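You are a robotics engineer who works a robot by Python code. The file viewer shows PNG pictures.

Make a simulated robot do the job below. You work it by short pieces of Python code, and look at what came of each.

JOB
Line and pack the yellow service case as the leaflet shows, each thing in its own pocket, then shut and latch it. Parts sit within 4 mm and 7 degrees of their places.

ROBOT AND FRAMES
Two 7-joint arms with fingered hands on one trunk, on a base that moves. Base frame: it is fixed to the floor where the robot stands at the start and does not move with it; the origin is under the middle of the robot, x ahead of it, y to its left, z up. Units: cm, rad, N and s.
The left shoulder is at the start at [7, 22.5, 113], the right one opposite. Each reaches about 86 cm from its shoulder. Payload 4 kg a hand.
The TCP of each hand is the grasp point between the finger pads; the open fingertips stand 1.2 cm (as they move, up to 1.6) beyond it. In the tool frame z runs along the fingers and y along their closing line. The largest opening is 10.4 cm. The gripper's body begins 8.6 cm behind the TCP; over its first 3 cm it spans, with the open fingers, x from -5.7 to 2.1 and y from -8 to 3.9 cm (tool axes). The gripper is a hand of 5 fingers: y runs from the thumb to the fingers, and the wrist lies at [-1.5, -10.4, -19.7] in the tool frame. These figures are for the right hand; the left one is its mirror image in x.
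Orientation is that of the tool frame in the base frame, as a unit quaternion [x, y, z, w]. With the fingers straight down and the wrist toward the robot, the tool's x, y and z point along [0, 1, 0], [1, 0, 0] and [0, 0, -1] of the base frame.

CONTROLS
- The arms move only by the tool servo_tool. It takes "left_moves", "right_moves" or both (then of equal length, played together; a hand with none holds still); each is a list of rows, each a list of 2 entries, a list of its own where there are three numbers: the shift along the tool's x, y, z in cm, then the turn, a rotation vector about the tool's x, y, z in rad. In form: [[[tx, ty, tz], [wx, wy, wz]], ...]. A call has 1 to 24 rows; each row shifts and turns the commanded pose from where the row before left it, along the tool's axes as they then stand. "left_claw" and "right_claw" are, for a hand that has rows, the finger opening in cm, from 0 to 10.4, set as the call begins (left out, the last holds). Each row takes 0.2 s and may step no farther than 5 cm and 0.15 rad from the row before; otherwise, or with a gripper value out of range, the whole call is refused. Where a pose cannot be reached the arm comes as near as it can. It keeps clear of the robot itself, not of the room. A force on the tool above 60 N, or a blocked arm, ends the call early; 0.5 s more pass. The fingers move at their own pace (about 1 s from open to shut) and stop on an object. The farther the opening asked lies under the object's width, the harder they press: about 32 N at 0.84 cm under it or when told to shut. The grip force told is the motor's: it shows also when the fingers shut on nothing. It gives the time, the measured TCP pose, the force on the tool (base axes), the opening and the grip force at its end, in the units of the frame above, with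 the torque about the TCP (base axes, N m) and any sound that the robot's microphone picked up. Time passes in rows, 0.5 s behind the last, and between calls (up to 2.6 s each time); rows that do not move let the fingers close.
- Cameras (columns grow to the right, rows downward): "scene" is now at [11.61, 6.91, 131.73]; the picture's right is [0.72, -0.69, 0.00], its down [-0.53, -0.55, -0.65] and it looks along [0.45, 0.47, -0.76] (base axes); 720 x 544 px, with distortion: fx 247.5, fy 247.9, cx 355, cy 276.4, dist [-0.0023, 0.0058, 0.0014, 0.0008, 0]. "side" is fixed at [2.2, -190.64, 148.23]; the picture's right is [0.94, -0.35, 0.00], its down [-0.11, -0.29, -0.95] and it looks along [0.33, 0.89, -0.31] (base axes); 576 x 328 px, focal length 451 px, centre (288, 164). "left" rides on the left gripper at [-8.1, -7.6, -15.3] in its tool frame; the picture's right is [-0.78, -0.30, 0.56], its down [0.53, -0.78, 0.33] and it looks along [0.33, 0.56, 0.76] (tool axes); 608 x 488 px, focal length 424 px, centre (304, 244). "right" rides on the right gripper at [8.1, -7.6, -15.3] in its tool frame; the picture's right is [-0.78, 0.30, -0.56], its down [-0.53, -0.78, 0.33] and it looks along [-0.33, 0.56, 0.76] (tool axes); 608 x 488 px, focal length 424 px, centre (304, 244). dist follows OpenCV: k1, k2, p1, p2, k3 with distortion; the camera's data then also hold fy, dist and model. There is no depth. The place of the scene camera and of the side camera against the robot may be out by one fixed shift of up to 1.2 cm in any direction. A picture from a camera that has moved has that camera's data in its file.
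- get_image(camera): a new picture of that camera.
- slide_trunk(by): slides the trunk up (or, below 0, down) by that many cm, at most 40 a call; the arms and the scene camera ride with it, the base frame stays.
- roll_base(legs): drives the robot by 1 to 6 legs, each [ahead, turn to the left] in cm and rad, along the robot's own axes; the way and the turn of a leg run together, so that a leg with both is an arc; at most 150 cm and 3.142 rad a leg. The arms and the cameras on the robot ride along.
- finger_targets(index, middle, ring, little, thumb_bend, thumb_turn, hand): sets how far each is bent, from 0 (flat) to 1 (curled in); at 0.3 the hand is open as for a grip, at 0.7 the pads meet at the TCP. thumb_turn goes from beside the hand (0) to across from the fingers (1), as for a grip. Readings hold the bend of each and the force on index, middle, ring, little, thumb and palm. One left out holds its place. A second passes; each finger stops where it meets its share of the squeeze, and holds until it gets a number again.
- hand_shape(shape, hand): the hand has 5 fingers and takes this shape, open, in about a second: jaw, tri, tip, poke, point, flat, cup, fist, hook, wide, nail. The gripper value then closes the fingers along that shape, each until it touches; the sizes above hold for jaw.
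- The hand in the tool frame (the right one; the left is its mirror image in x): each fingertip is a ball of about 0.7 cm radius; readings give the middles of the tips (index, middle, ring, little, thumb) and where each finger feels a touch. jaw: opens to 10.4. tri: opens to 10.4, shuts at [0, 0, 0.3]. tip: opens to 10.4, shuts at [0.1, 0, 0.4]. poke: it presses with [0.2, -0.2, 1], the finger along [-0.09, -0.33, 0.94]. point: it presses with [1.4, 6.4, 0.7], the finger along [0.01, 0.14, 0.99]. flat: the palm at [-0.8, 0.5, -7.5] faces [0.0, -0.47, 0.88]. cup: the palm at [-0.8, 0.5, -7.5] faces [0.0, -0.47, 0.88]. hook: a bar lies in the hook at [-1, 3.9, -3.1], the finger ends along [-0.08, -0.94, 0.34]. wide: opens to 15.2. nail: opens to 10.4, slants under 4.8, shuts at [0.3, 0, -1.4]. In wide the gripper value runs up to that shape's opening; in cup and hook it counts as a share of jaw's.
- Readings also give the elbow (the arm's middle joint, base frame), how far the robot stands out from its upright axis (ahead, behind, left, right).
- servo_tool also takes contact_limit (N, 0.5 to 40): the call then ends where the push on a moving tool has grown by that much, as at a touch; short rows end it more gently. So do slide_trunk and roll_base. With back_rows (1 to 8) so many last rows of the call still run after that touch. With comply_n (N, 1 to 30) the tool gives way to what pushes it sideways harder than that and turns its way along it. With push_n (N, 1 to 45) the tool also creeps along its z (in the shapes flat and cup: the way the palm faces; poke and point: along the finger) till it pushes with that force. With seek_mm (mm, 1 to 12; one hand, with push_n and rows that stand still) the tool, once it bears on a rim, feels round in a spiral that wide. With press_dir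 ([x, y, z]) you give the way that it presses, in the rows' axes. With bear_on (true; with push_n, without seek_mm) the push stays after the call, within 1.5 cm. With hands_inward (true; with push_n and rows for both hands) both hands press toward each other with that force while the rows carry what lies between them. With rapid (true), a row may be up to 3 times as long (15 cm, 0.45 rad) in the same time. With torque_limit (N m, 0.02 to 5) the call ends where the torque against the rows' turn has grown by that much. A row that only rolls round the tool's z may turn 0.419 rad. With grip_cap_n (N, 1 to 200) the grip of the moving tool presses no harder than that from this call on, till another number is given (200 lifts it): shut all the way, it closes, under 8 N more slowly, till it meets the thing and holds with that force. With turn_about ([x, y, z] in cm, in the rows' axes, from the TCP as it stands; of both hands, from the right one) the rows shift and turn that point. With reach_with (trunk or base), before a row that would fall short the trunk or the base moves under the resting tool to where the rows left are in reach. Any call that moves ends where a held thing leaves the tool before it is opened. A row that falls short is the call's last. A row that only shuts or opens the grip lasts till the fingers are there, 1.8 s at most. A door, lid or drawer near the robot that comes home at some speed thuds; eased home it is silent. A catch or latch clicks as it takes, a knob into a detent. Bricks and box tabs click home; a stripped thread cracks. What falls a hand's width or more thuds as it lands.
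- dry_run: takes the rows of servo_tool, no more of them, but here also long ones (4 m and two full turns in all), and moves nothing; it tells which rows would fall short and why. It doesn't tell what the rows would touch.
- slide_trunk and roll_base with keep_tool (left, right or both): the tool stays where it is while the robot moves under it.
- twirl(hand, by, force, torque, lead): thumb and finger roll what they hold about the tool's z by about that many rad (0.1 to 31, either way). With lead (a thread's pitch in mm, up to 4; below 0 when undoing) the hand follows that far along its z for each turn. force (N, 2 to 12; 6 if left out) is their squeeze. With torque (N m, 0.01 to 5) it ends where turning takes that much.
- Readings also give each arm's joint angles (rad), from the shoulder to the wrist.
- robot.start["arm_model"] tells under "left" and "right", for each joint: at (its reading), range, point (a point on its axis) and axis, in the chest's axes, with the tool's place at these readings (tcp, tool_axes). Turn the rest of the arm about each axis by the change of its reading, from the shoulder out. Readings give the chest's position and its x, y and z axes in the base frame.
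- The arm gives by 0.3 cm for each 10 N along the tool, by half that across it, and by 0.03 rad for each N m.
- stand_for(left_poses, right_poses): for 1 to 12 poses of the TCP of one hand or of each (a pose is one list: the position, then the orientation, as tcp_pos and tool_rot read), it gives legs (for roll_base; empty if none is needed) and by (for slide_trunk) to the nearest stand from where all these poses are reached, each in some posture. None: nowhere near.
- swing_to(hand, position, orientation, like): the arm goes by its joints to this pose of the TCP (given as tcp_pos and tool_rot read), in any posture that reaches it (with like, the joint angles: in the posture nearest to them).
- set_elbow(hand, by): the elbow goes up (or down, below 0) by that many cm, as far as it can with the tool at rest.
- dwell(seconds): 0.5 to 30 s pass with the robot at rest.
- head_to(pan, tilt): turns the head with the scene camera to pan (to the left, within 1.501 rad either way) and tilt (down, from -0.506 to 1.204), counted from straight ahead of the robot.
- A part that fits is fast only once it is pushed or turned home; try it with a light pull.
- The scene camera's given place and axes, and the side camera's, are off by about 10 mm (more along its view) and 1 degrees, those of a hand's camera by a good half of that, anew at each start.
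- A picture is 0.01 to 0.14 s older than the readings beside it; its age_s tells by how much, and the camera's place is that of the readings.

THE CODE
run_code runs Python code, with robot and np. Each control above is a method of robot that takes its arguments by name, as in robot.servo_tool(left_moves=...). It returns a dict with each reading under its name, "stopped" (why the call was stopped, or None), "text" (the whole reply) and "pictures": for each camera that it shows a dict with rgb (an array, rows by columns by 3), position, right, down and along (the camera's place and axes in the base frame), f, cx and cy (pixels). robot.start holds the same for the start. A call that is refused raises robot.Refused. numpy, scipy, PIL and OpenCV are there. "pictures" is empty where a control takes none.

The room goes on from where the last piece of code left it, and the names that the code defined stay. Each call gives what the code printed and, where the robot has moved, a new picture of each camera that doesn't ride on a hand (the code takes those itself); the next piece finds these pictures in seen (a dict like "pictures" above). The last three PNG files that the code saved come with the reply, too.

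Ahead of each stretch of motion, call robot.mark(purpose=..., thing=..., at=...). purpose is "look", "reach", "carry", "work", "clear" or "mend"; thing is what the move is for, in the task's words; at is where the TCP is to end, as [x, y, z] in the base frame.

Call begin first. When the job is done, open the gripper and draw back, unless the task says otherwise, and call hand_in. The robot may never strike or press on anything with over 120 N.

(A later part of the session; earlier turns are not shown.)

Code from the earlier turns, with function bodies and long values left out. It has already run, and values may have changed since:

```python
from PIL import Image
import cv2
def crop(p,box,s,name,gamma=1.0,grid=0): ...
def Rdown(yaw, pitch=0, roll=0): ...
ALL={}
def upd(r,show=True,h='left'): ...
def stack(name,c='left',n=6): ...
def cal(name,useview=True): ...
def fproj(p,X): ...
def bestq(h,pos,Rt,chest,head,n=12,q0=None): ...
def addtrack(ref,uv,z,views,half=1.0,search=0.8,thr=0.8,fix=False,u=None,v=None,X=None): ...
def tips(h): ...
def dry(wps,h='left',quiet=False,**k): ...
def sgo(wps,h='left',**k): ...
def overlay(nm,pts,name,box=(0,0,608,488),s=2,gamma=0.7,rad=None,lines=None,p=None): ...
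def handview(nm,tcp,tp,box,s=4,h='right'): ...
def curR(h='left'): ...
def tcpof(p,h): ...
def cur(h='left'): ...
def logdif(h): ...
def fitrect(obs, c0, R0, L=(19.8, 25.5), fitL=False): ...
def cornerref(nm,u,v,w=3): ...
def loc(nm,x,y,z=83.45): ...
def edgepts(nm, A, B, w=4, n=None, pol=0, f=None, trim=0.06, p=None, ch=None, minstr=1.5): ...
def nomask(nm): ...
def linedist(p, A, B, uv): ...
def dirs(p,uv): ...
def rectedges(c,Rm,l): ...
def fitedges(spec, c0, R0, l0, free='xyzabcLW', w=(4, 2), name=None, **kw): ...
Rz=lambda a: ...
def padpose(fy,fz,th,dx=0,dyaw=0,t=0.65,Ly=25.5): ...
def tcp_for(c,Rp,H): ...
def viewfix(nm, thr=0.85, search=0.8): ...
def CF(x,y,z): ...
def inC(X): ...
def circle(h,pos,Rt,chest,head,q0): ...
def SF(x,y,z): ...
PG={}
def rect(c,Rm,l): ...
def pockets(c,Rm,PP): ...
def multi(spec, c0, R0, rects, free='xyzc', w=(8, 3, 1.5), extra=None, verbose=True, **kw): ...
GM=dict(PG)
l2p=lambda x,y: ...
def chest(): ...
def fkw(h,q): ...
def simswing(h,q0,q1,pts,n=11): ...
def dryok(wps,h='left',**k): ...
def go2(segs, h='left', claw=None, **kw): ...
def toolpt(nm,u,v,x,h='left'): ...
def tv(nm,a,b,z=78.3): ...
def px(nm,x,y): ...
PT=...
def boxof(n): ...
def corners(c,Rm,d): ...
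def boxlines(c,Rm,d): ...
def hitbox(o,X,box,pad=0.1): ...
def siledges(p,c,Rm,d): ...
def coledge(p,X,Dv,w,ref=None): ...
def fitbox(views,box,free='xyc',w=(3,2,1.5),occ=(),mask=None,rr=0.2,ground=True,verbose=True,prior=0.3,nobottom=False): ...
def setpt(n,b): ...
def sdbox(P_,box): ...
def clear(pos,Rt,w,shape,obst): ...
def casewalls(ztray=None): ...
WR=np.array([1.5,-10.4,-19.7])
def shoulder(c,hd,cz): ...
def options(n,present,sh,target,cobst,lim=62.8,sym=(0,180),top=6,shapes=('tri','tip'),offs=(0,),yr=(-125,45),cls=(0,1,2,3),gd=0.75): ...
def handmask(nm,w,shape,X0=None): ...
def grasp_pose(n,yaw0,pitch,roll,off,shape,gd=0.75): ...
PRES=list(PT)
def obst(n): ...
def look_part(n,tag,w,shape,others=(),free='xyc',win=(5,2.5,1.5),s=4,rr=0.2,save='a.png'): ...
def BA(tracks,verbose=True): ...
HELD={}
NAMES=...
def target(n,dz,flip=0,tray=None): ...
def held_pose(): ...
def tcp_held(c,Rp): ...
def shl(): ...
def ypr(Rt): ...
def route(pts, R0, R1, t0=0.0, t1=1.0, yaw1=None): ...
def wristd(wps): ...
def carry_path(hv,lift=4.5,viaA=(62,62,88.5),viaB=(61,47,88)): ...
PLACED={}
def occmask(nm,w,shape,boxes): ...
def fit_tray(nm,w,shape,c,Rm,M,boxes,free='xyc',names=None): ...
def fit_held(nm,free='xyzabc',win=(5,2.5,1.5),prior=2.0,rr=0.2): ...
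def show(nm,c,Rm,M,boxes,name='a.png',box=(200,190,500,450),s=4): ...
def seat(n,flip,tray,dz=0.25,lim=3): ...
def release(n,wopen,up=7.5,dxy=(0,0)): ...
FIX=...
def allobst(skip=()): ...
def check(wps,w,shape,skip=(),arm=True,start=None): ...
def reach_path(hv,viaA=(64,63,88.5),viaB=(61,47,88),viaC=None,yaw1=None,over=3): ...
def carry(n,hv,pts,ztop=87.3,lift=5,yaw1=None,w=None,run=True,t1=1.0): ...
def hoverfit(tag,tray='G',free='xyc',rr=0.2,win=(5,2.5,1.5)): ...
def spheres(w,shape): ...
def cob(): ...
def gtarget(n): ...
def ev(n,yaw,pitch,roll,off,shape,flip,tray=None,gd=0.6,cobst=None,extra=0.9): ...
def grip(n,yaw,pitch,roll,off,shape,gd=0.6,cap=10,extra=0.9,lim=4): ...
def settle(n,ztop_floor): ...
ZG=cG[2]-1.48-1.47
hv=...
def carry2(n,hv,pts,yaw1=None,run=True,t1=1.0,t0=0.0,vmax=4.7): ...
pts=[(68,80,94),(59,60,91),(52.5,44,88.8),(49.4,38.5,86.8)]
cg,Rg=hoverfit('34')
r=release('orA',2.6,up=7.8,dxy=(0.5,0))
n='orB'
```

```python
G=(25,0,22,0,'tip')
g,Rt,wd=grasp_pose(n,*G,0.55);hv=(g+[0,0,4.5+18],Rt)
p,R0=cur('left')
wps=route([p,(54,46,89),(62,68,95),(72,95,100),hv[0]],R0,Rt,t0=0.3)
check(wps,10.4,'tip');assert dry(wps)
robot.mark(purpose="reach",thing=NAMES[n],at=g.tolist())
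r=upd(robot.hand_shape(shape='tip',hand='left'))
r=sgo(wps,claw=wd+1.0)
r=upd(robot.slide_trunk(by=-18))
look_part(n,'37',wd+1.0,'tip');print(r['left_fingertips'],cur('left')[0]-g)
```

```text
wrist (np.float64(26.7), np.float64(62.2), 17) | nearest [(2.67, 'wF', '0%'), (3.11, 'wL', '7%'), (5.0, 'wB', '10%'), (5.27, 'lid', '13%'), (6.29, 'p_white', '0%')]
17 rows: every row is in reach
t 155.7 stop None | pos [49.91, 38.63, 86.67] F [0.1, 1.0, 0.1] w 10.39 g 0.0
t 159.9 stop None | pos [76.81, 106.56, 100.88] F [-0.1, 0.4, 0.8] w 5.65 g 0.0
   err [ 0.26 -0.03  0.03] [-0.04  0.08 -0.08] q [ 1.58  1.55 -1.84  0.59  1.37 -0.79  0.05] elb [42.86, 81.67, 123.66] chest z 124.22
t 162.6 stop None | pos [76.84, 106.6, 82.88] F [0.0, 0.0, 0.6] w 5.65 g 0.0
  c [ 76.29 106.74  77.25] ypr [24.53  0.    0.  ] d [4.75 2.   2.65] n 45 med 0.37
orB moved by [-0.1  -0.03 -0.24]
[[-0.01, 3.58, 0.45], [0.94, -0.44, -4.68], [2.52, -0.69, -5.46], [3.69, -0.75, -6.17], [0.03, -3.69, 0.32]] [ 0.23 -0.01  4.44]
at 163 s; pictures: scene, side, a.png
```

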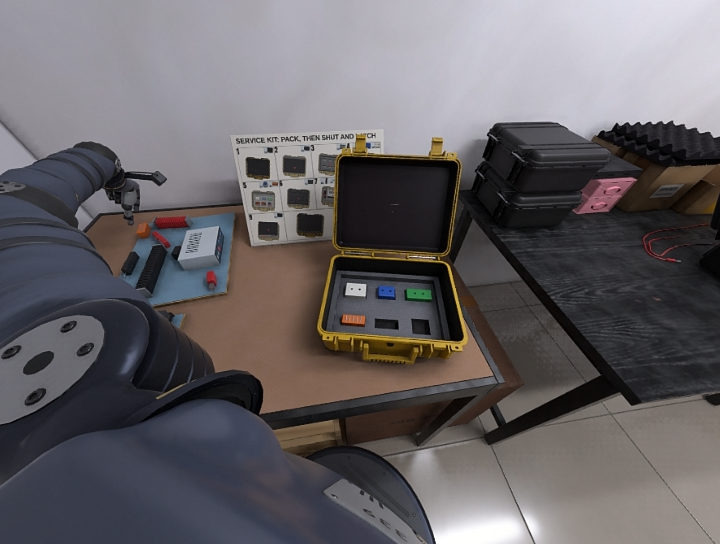

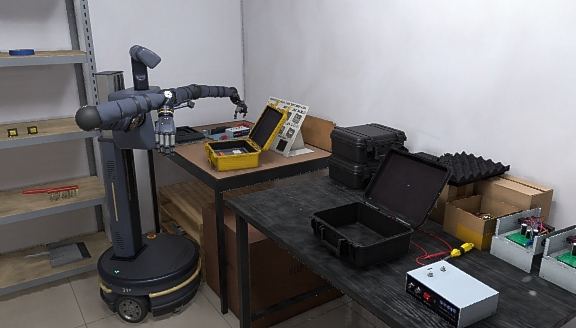

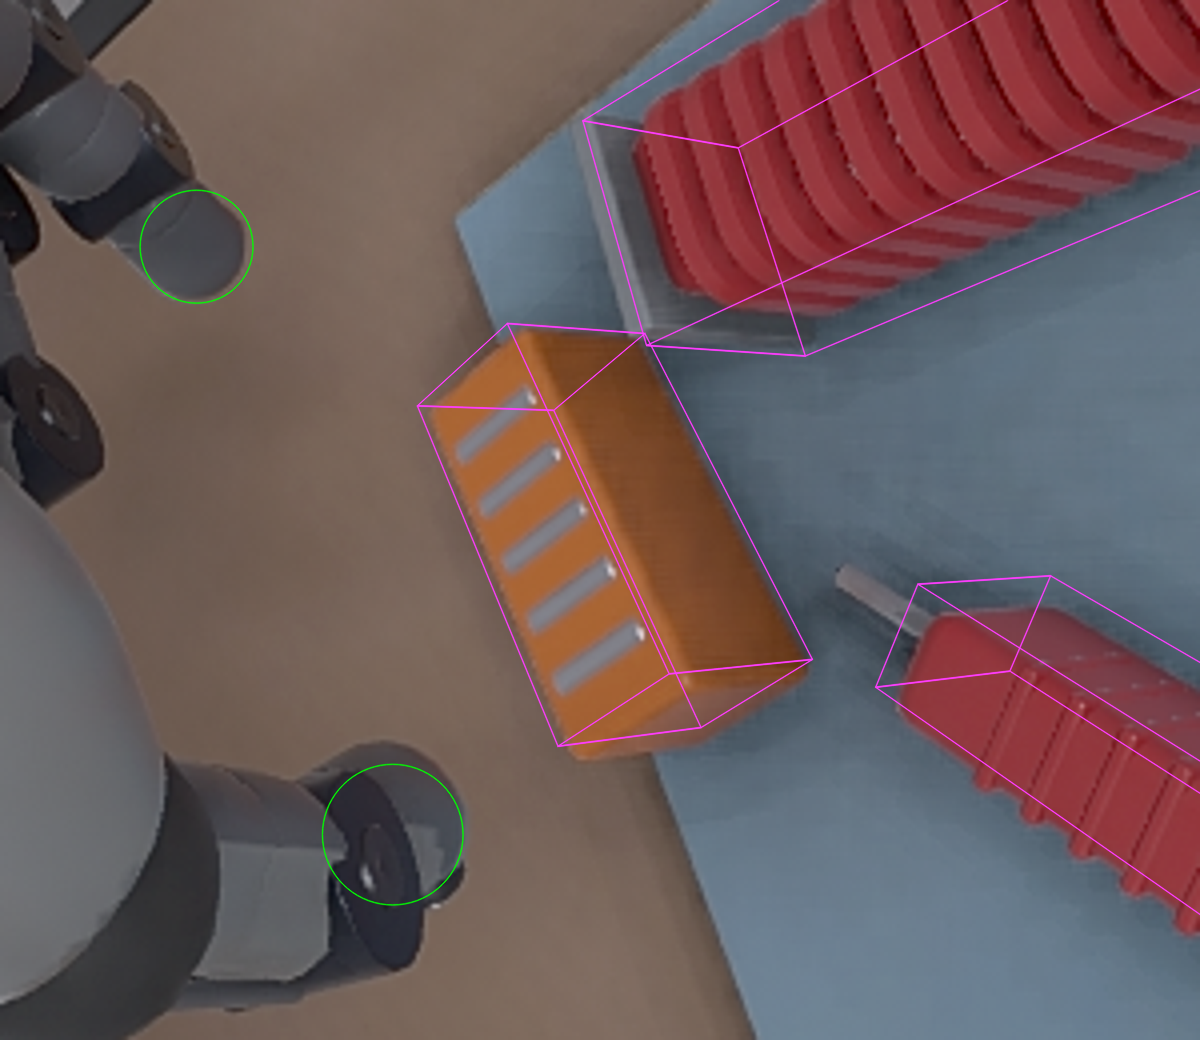

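```python
PT[n][0]-=0.28*np.cos(np.radians(24.5));PT[n][1]-=0.28*np.sin(np.radians(24.5))
b=fitbox(['37_left'],boxof(n),free='xyc',w=(3,2,1.5),occ=[],mask=handmask('37_left',wd+1,'tip'),rr=0.2,prior=0.5);setpt(n,b)
u,v=fproj(cal('37_left'),b[0])[0].astype(int)
overlay('37_left',tips('left')[[0,4]],'a.png',box=(u-150,v-130,u+150,v+130),s=4,rad=0.7,lines=boxlines(*boxof(n)))
```

```text
c [ 76.11 106.67  77.25] ypr [25.09  0.    0.  ] d [4.75 2.   2.65] n 47 med 0.34
at 163 s; pictures: a.png
```

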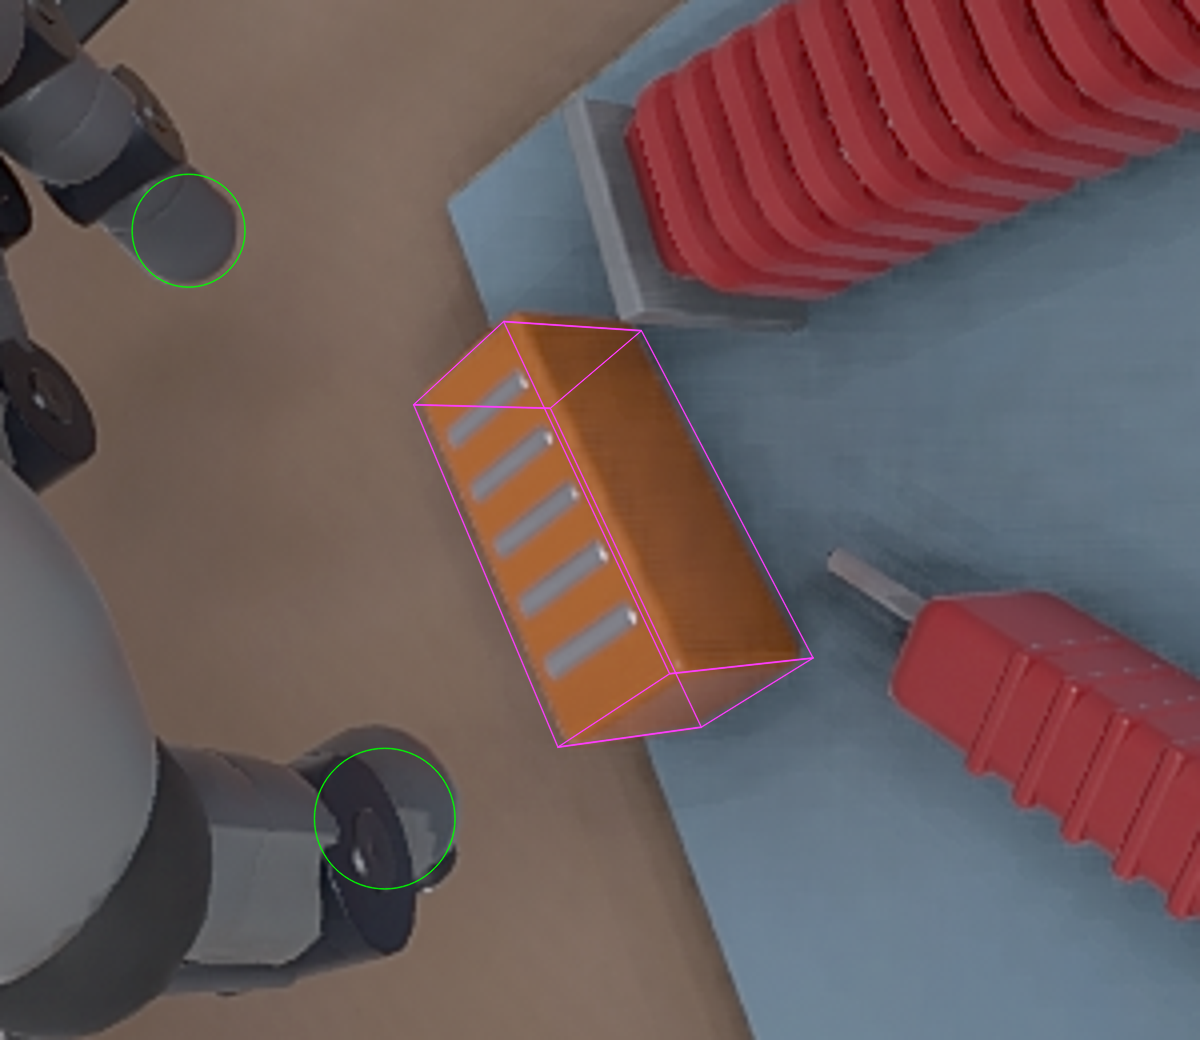

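```python
ok=grip(n,*G,gd=0.6,extra=1.0);print(ok)
if ok:
    PRES.remove(n)
    hv=tcp_held(*target(n,1.47+1.3,-90));print(hv[0],ypr(hv[1]),HELD['t'])
    robot.mark(purpose="carry",thing=NAMES[n],at=hv[0].tolist())
    r=upd(robot.slide_trunk(by=18));print(r['left_finger forces'],r['left_tcp_pos'])
    pts=[(68,88,95),(59,62,91.5),(53,43,89),(49.4,31.8,86.8)]
    wps=carry2(n,hv,pts,yaw1=-90,run=False)
```

```text
clearance (np.float64(1.8469804831340233), 'rcoil')
t 164.9 stop None | pos [76.3, 106.59, 78.47] F [-0.1, 0.4, -0.6] w 5.65 g 0.0
   err [-0.    0.03 -0.  ] [0.09 0.17 0.09] ff [0.0, 0.0, 0.0, 0.0, 0.0, 0.0] T [-0.03, 0.03, -0.02]
t 166.2 stop None | pos [76.13, 106.54, 78.36] F [-1.0, -0.2, 0.4] w 4.28 g 9.3
  ff [9.3, 0.1, 0.0, 0.0, 9.4, 0.0] tips [[0.06, 2.97, 0.39], [0.91, -0.29, -5.28], [0.0, -3.12, 0.27]] [[-0.06, 2.53, 0.39], None, None, None, [0.01, -2.56, 0.3]]
True
[48.91 31.21 81.39] [-89.69  -0.08  22.04] [-0.27 -0.02  1.09]
t 169.0 stop None | pos [76.23, 106.48, 96.16] F [0.0, 0.4, 0.3] w 4.37 g 10.7
[9.9, 0.1, 0.1, 0.0, 9.8, 0.0] [76.23, 106.48, 96.16]
wrist (np.float64(25.7), np.float64(62.6), 22) | nearest [(2.36, 'p_orA', '100%'), (2.73, 'wL', '80%'), (3.1, 'wF', '100%'), (3.56, 'tF', '100%'), (6.07, 'p_white', '100%')]
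22 rows: every row is in reach
at 169 s; pictures: scene, side
```

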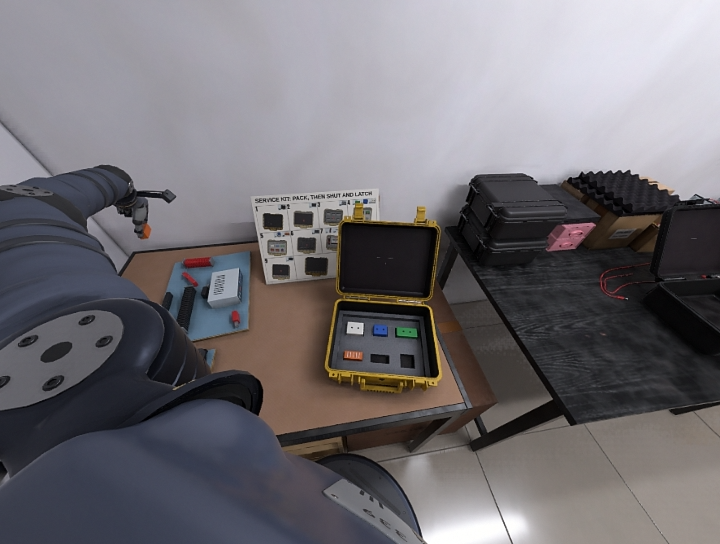

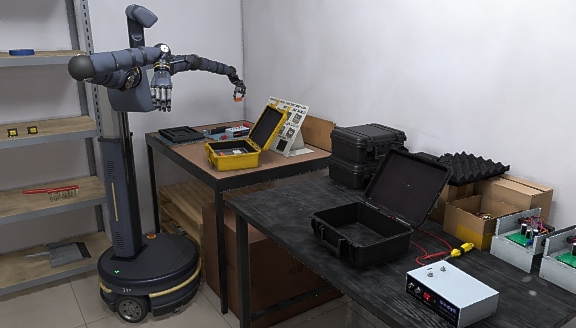

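```python
r=carry2(n,hv,pts,yaw1=-90)
cg,Rg=hoverfit('38',free='xyca')
```

```text
wrist (np.float64(25.7), np.float64(62.6), 22) | nearest [(2.36, 'p_orA', '100%'), (2.73, 'wL', '80%'), (3.1, 'wF', '100%'), (3.56, 'tF', '100%'), (6.07, 'p_white', '100%')]
22 rows: every row is in reach
t 174.0 stop None | pos [49.07, 31.01, 81.44] F [0.8, -0.1, 0.5] w 4.37 g 9.7
   err [ 0.16 -0.19  0.02] [-0.18 -0.2   0.21] q [ 1.22  0.91 -2.11  2.19 -0.01 -0.81  0.88] elb [53.93, 66.25, 115.61] chest z 123.95
[9.7, 0.0, 0.1, 0.0, 9.7, 0.0]
  c [49.28 31.05 80.31] ypr [-91.26   0.21  -1.74] d [4.75 2.   2.65] n 39 med 0.26
held shift [0.06 0.01 0.  ] rot [-1.56 -0.   -1.74]
tray shift [0.12 0.03 0.  ] yaw -0.04
at 174 s; pictures: scene, side, a.png
```

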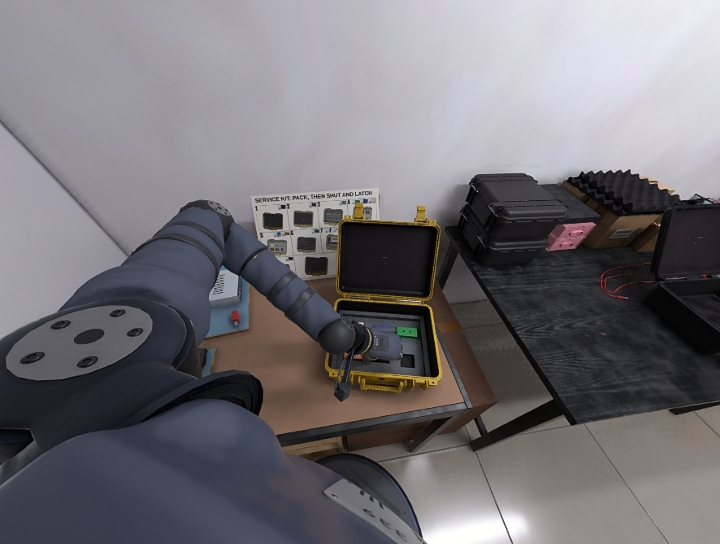

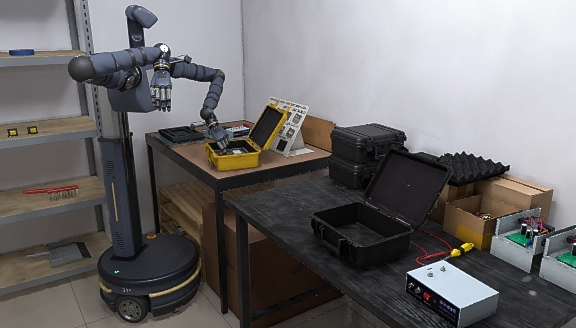

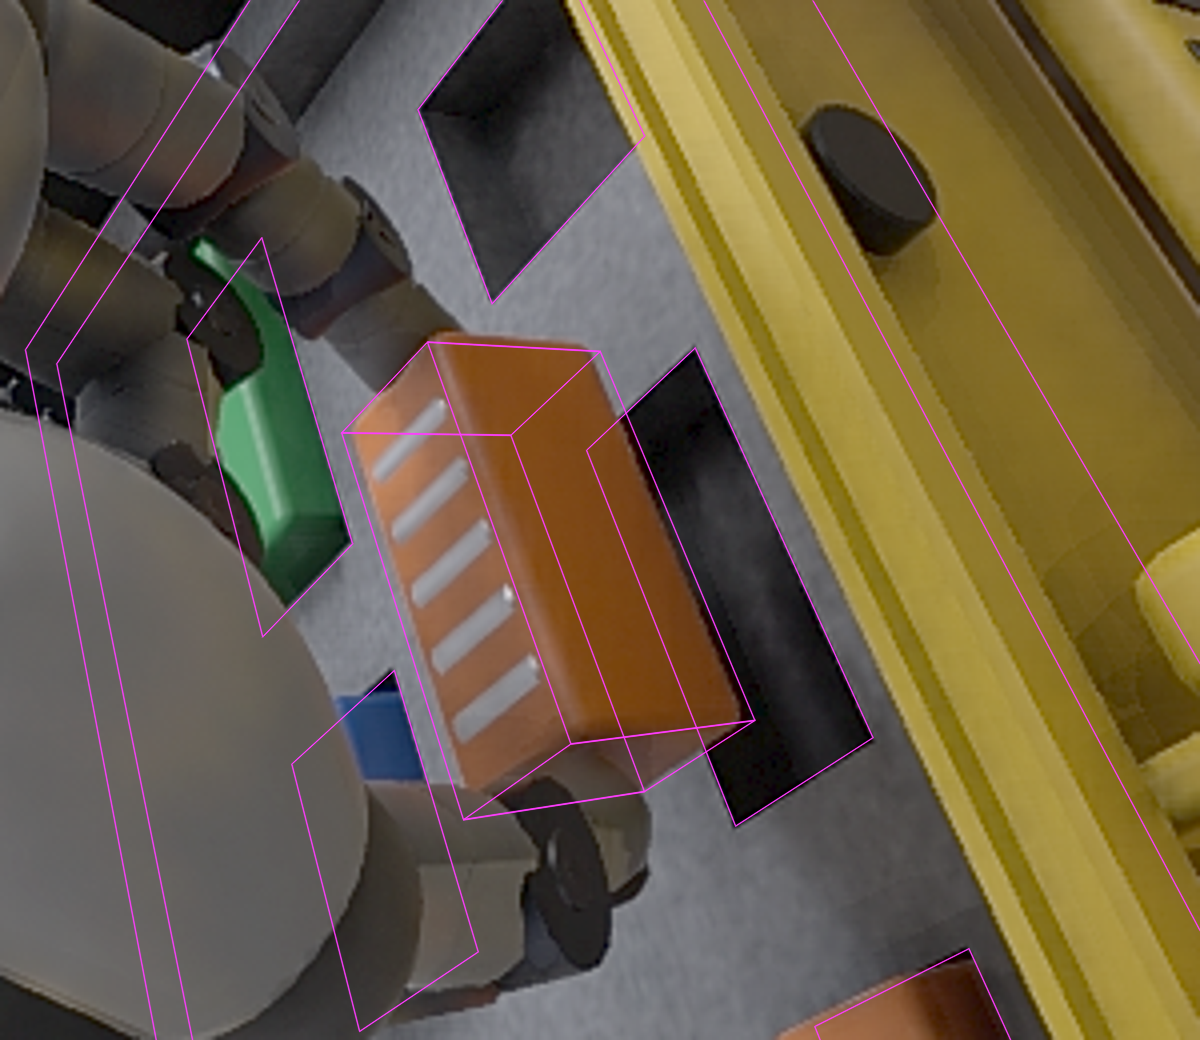

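```python
HELD['t'][1]+=0.12
fit_held('38_left',free='xyzabc',prior=1.0,rr=0.2,win=(3,2,1.5))
show('38_left',cg,Rg,GM,[held_pose()]);print(HELD['t'],ypr(held_pose()[1]))
```

```text
c [48.97 31.12 80.54] ypr [-89.06  11.48   0.33] d [4.75 2.   2.65] n 43 med 0.12
held shift [-0.32  0.18  0.24] rot [  2.04 -11.28   2.4 ]
[-0.42 -0.1   0.77] [   0.94   11.48 -179.67]
at 174 s; pictures: a.png
```

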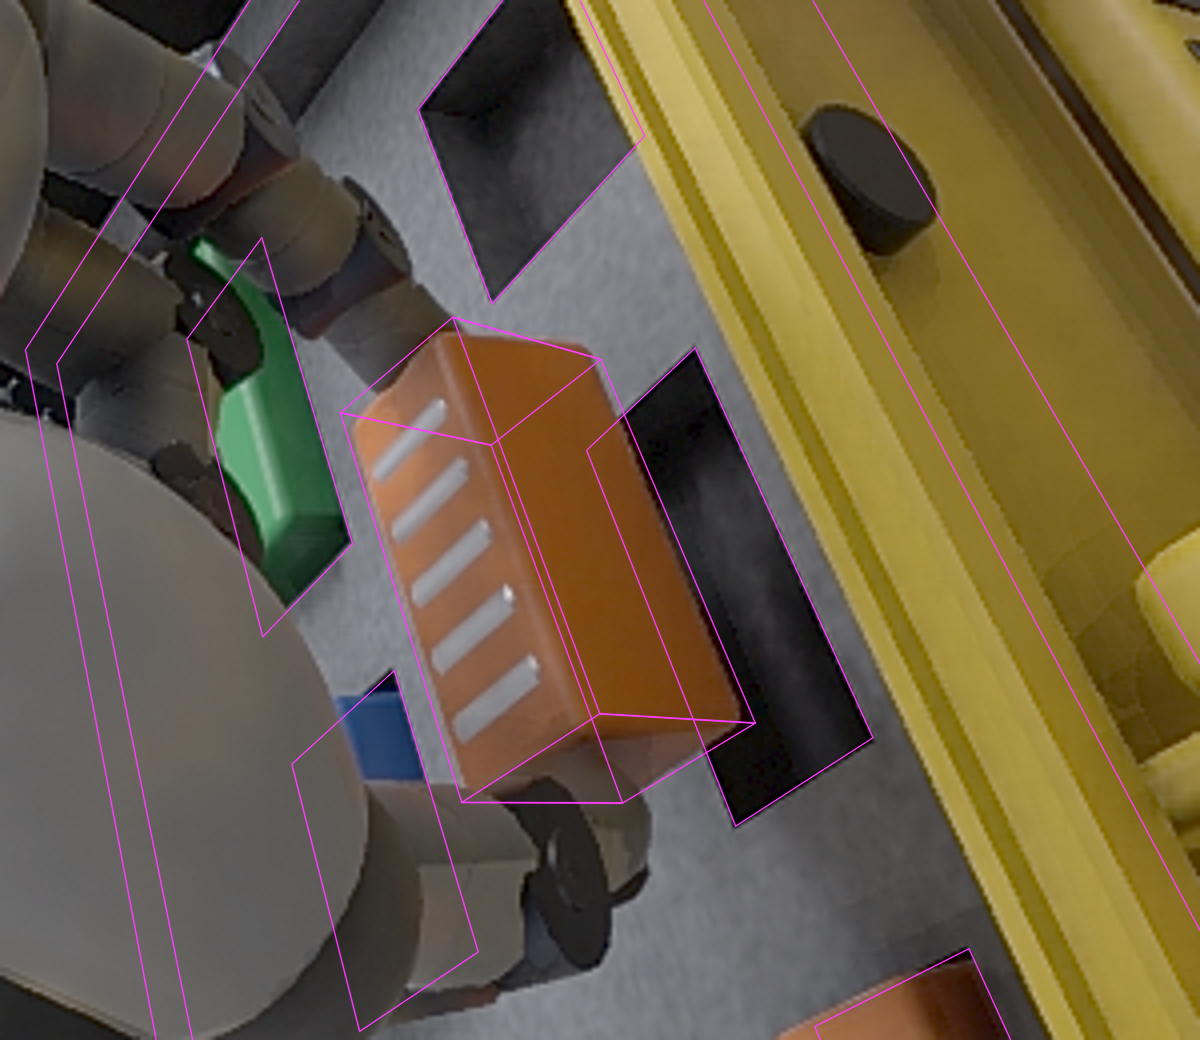

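```python
p,Rt=cur('left')
HELD['t']=np.array([-0.24,0.08,1.09]);HELD['R']=Rt.T@Rz(-90.5)
fit_held('38_left',free='xyc',prior=1.0,rr=0.2,win=(3,2,1.5))
show('38_left',cg,Rg,GM,[held_pose()]);print(HELD['t'],held_pose()[0])
```

```text
c [49.27 30.86 80.32] ypr [-89.88   0.     0.  ] d [4.75 2.   2.65] n 40 med 0.36
held shift [ 0.01 -0.08  0.  ] rot [0.   0.   0.62]
[-0.23  0.16  1.09] [49.27 30.86 80.32]
at 174 s; pictures: a.png
```

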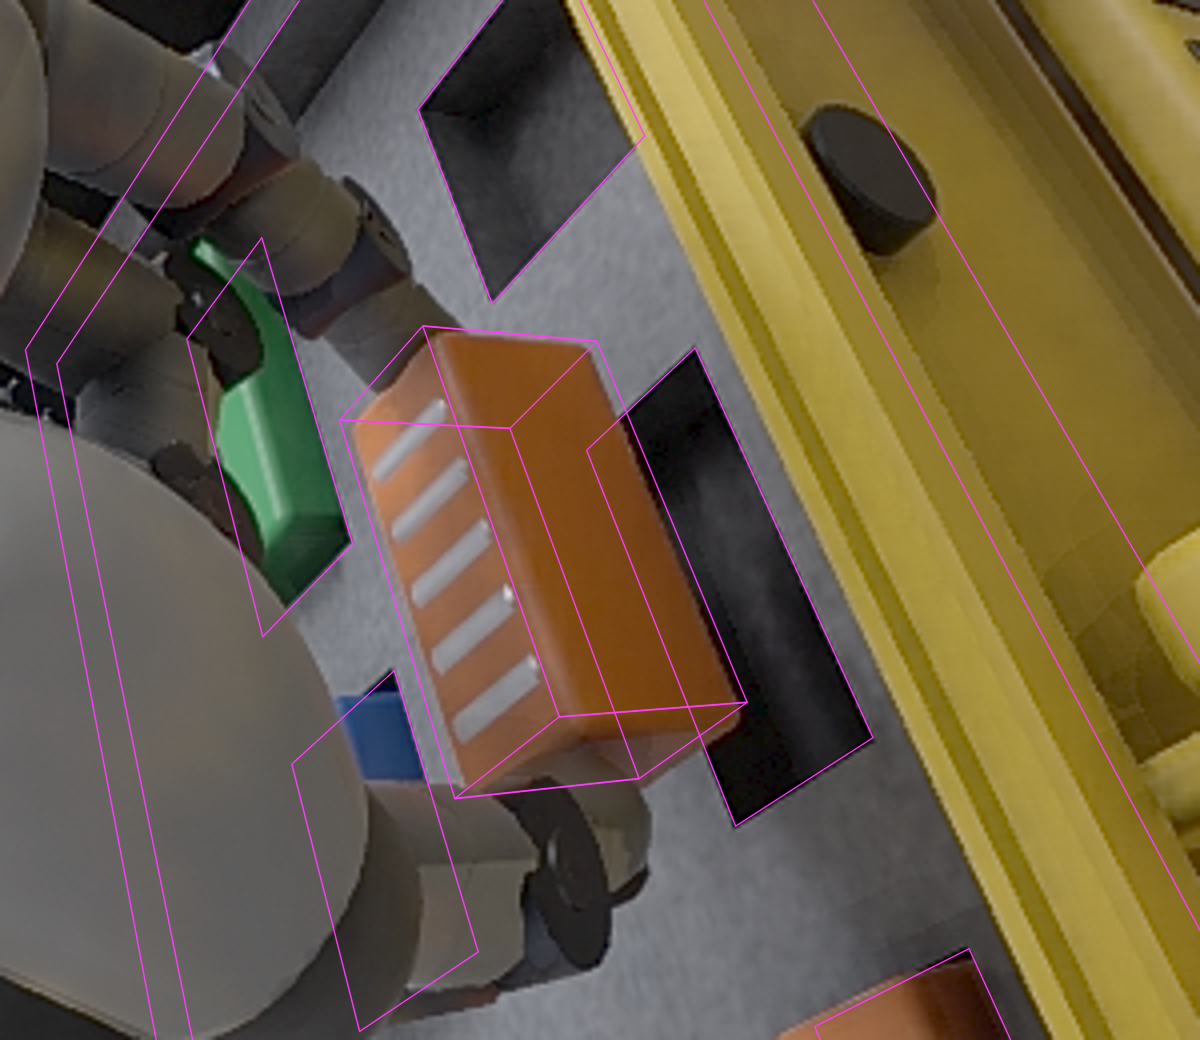

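```python
HELD['t']=np.array([-0.29,0.03,1.09])
r,dz=seat('orB',-90,(cg,Rg,PG,1.47),dz=0.2)
print(r['left_touch'])
stack('39','left');show('39_left',cg,Rg,GM,[held_pose()])
```

```text
tips above plate [0.84 6.87 0.92]
t 176.0 stop None | pos [49.12, 31.36, 78.85] F [0.1, 0.5, 0.3] w 4.37 g 10.3
   err [ 0.04 -0.03  0.03] [ 0.1  -0.12 -0.19] ff [9.8, 0.1, 0.0, 0.1, 10.6, 0.0] T [0.03, 0.01, 0.04]
part vs seat [ 0.04 -0.03  0.23] [ 0.1  -0.12 -0.19]
[[0.04, 2.52, 0.41], None, None, None, [0.0, -2.65, 0.37]]
at 176 s; pictures: scene, side, a.png
```

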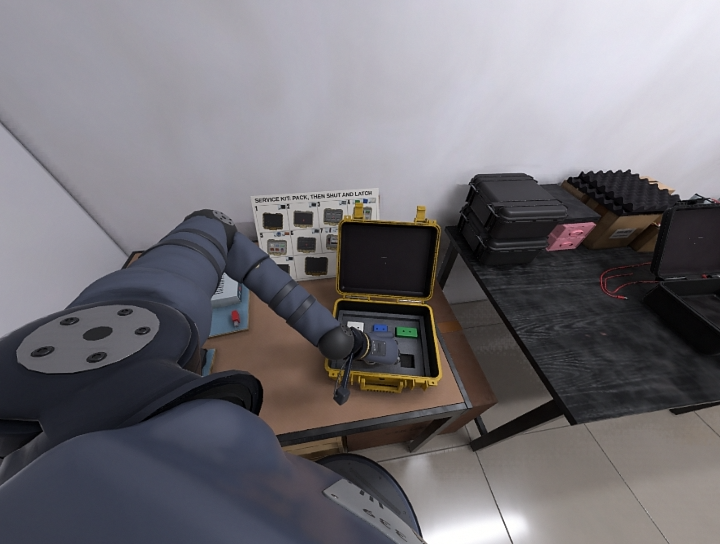

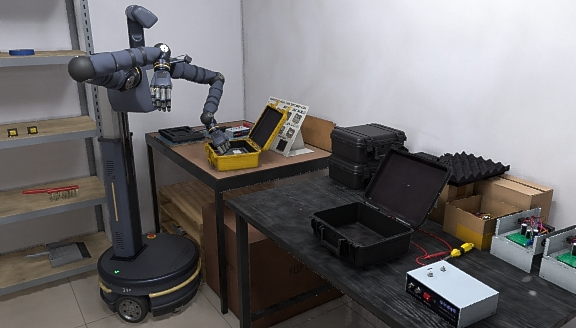

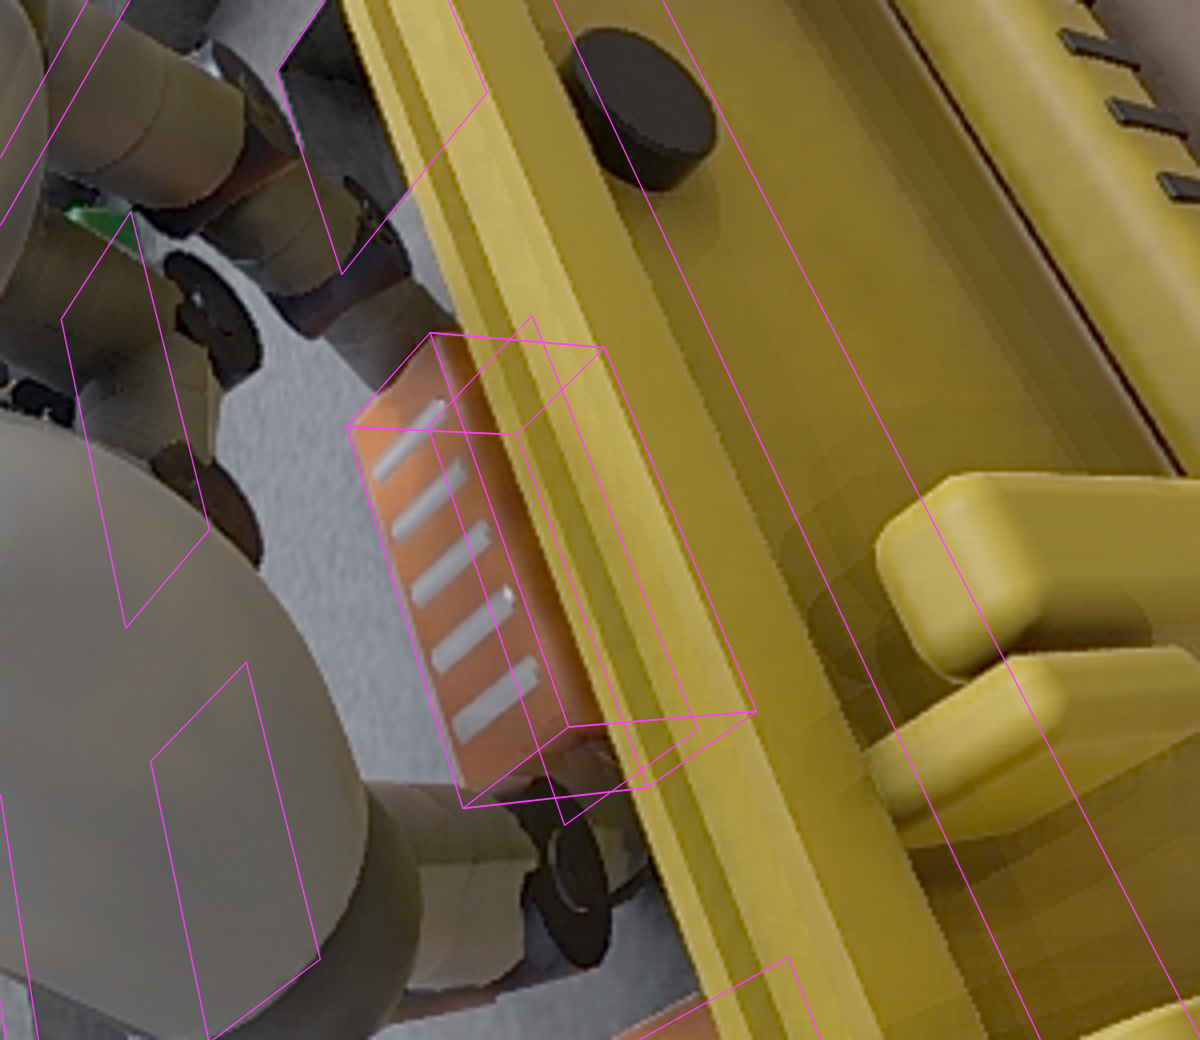

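```python
r=release('orB',5.2,up=7.8,dxy=(0.5,0));settle('orB',ZG)
stack('40','left');show('40_left',cg,Rg,GM,list(PLACED.values()))
n='round';ch,hd=chest()
for yaw in(-45,-20,0,20,45,70,90):
    PT[n][2]=yaw
    g,Rt,wd=grasp_pose(n,yaw,0,0,0,'tri',0.6)
    q,e,mg,pt=bestq('left',g,Rt,ch,hd,q0=np.array([1.58,1.55,-1.84,1.0,1.0,-1.2,0.5]))
    O=obst(n);O['stack']=FIX['stack']
    print(yaw,clear(g,Rt,wd+1.2,'tri',O),q,round(e,2),round(mg,2))
for yaw in(-110,-90,-70,-45,-20,0):
    t=gtarget(n)[0]+[0,0,1.0+0.2];Rt=Rdown(yaw,0,0)
    q,e,mg,pt=bestq('left',t,Rt,ch,hd)
    print(yaw,clear(t,Rt,4.0,'tri',cob()),q,round(e,2),round(mg,2))
print(FIX['stack'])
```

```text
t 177.9 stop None | pos [49.67, 31.33, 86.83] F [0.8, -0.5, 0.1] w 5.17 g 0.0
[]
-45 (np.float64(0.3502183254501481), 'bcoil') [ 2.33  2.31 -2.19  0.82  1.89 -1.29 -1.76] 0.0 0.25
-20 (np.float64(1.0153926241976556), 'bcoil') [-0.02  1.6  -1.87  1.11  1.35  0.98  0.66] 0.0 0.7
0 (np.float64(1.9791668094689772), 'bcoil') [ 0.04  1.67 -1.87  1.31  1.62  0.8   0.64] 0.0 0.7
20 (np.float64(2.654463919077015), 'stack') [ 1.77  2.34 -2.41  1.46  1.26 -0.23  0.28] 0.0 0.15
45 (np.float64(3.218586307146065), 'stack') [ 1.12  1.91 -2.41  1.59 -0.14 -0.41  2.67] 0.0 0.16
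70 (np.float64(2.557188753167915), 'bcoil') [ 0.86  1.81 -2.16  1.62  0.43 -0.6   2.63] 0.0 0.37
90 (np.float64(1.3369747261160279), 'bcoil') [ 0.82  1.77 -2.05  1.58  0.84 -0.74  2.58] 0.0 0.42
-110 (np.float64(0.20117697640872167), 'tR') [ 1.19  0.72 -1.88  1.73  1.47 -0.47 -0.48] 0.0 0.68
-90 (np.float64(0.2747179682094627), 'tR') [ 1.15  0.75 -1.88  1.84  0.79 -0.49  0.42] 0.0 0.67
-70 (np.float64(0.19758707501618633), 'tR') [ 1.1   0.74 -1.87  1.93  0.37 -0.72  1.05] 0.0 0.58
-45 (np.float64(0.5906541521561317), 'tR') [ 0.91  0.68 -1.69  1.98  0.21 -1.12  1.4 ] 0.0 0.54
-20 (np.float64(0.3714447780403032), 'wF') [ 1.04  0.52 -1.86  1.94  0.28 -1.45  1.9 ] 0.0 0.56
0 (np.float64(0.08049834610704654), 'wF') [ 1.2   0.36 -2.03  1.87  0.53 -1.59  2.33] 0.0 0.42
(array([33.5, 90. , 78. ]), array([[ 0.97, -0.24,  0.  ],
       [ 0.24,  0.97,  0.  ],
       [ 0.  ,  0.  ,  1.  ]]), array([20.5, 26. ,  4.6]))
at 178 s; pictures: scene, side, a.png
```

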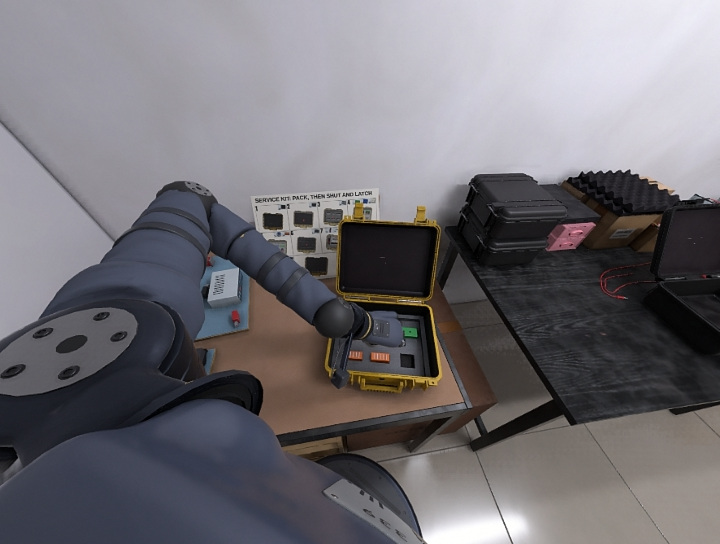

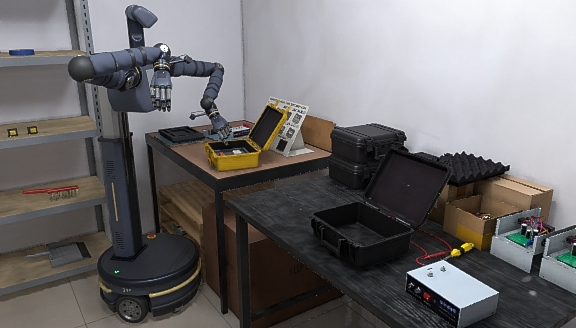

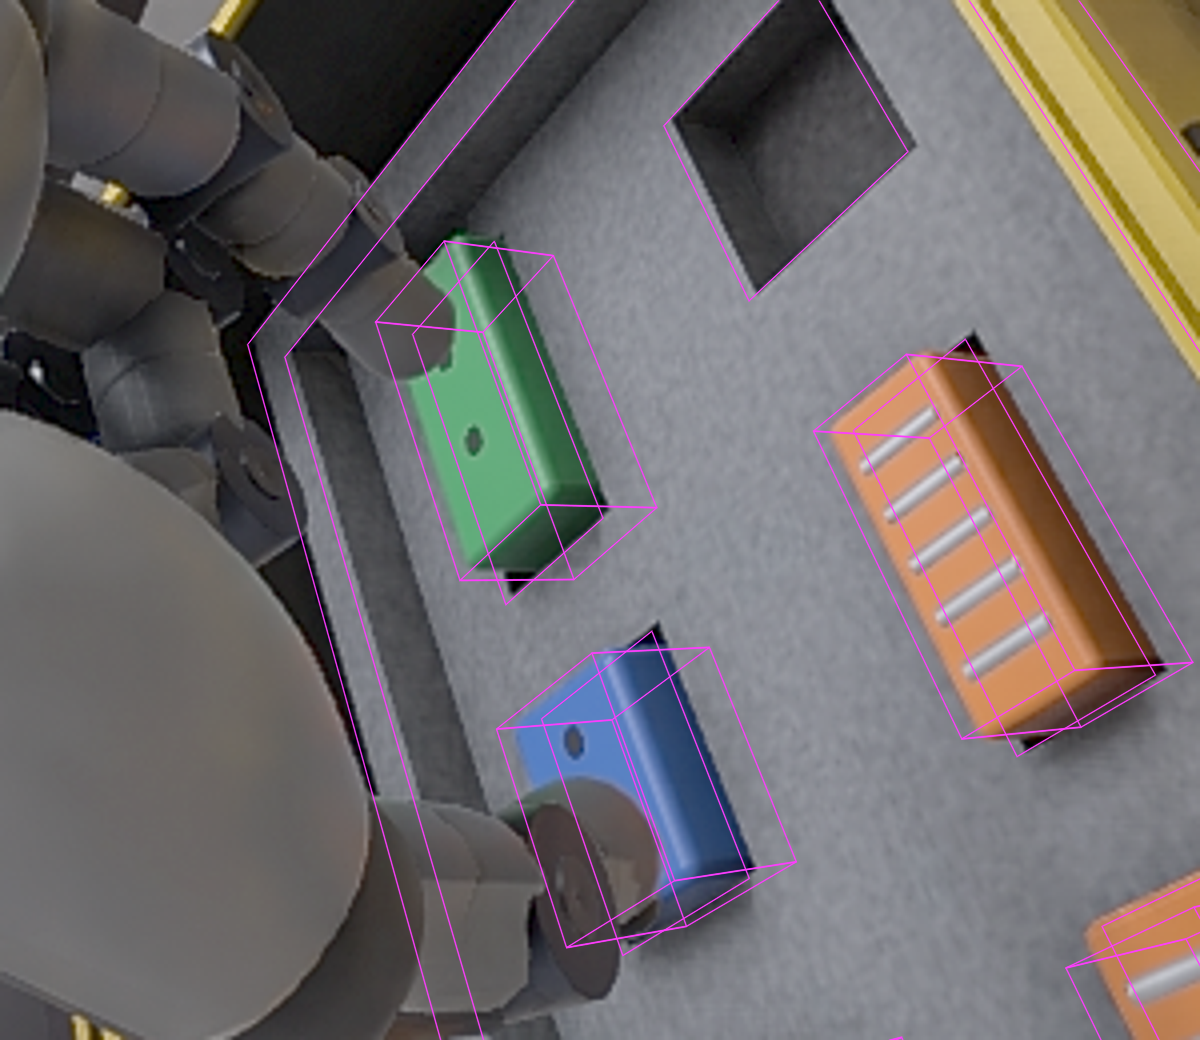

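```python
print(list(ALL.keys()))
c=np.array([50.5,96.55,77.5])
for nm in ALL:
    if nm.endswith('left') or nm.endswith('right'):
        try:
            cm=cal(nm);d=(c-cm['position'])@cm['along'];u,v=fproj(cm,c)[0]
            if d>5 and 0<u<608 and 0<v<488: print(nm,round(d,1),round(u),round(v))
        except Exception as e: pass
```

```text
['0_scene', '0_side', '0_left', '0_right', '1_scene', '2_scene', '2_left', '2_right', '3_scene', '3_left', '3_right', '4_left', '4_scene', '4_side', '5_scene', '5_left', '5_right', '6_right', '6_scene', '7_scene', '7_right', '7_left', '8_right', '8_scene', '8_side', '9_right', '9_scene', '10_right', '11_right', '11_scene', '12_right', '12_scene', '13_right', '13_scene', '14_right', '14_scene', '15_scene', '15_left', '16_left', '17_left', '18_left', '19_left', '19_scene', '16b_scene', '20_left', '20_scene', '21_left', '21_scene', '22_left', '22_scene', '23_left', '23_scene', '24_left', '25_left', '26_left', '27_left', '28_left', '29_left', '30_left', '31_left', '32_left', '33_left', '34_left', '35_left', '36_left', '37_left', '38_left', '39_left', '40_left']
0_left 68.3 147 402
11_right 33.6 28 130
12_right 72.3 30 454
16_left 34.9 270 168
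17_left 32.7 245 147
18_left 32.7 246 147
30_left 39.9 81 323
33_left 36.4 79 358
at 178 s; pictures: none, as the robot has not moved
```

```python
ims=[]
for nm in['11_right','16_left','17_left']:
    u,v=fproj(cal(nm),c)[0].astype(int);x0=max(0,u-40);y0=max(0,v-40)
    ims.append(cv2.resize(ALL[nm]['rgb'][y0:y0+80,x0:x0+80],None,fx=5,fy=5,interpolation=cv2.INTER_CUBIC))
Image.fromarray(np.hstack(ims)).save('a.png')
crop(ALL['4_left'],(0,0,608,488),2.4,'b.png')
```

```text
at 178 s; pictures: a.png, b.png
```

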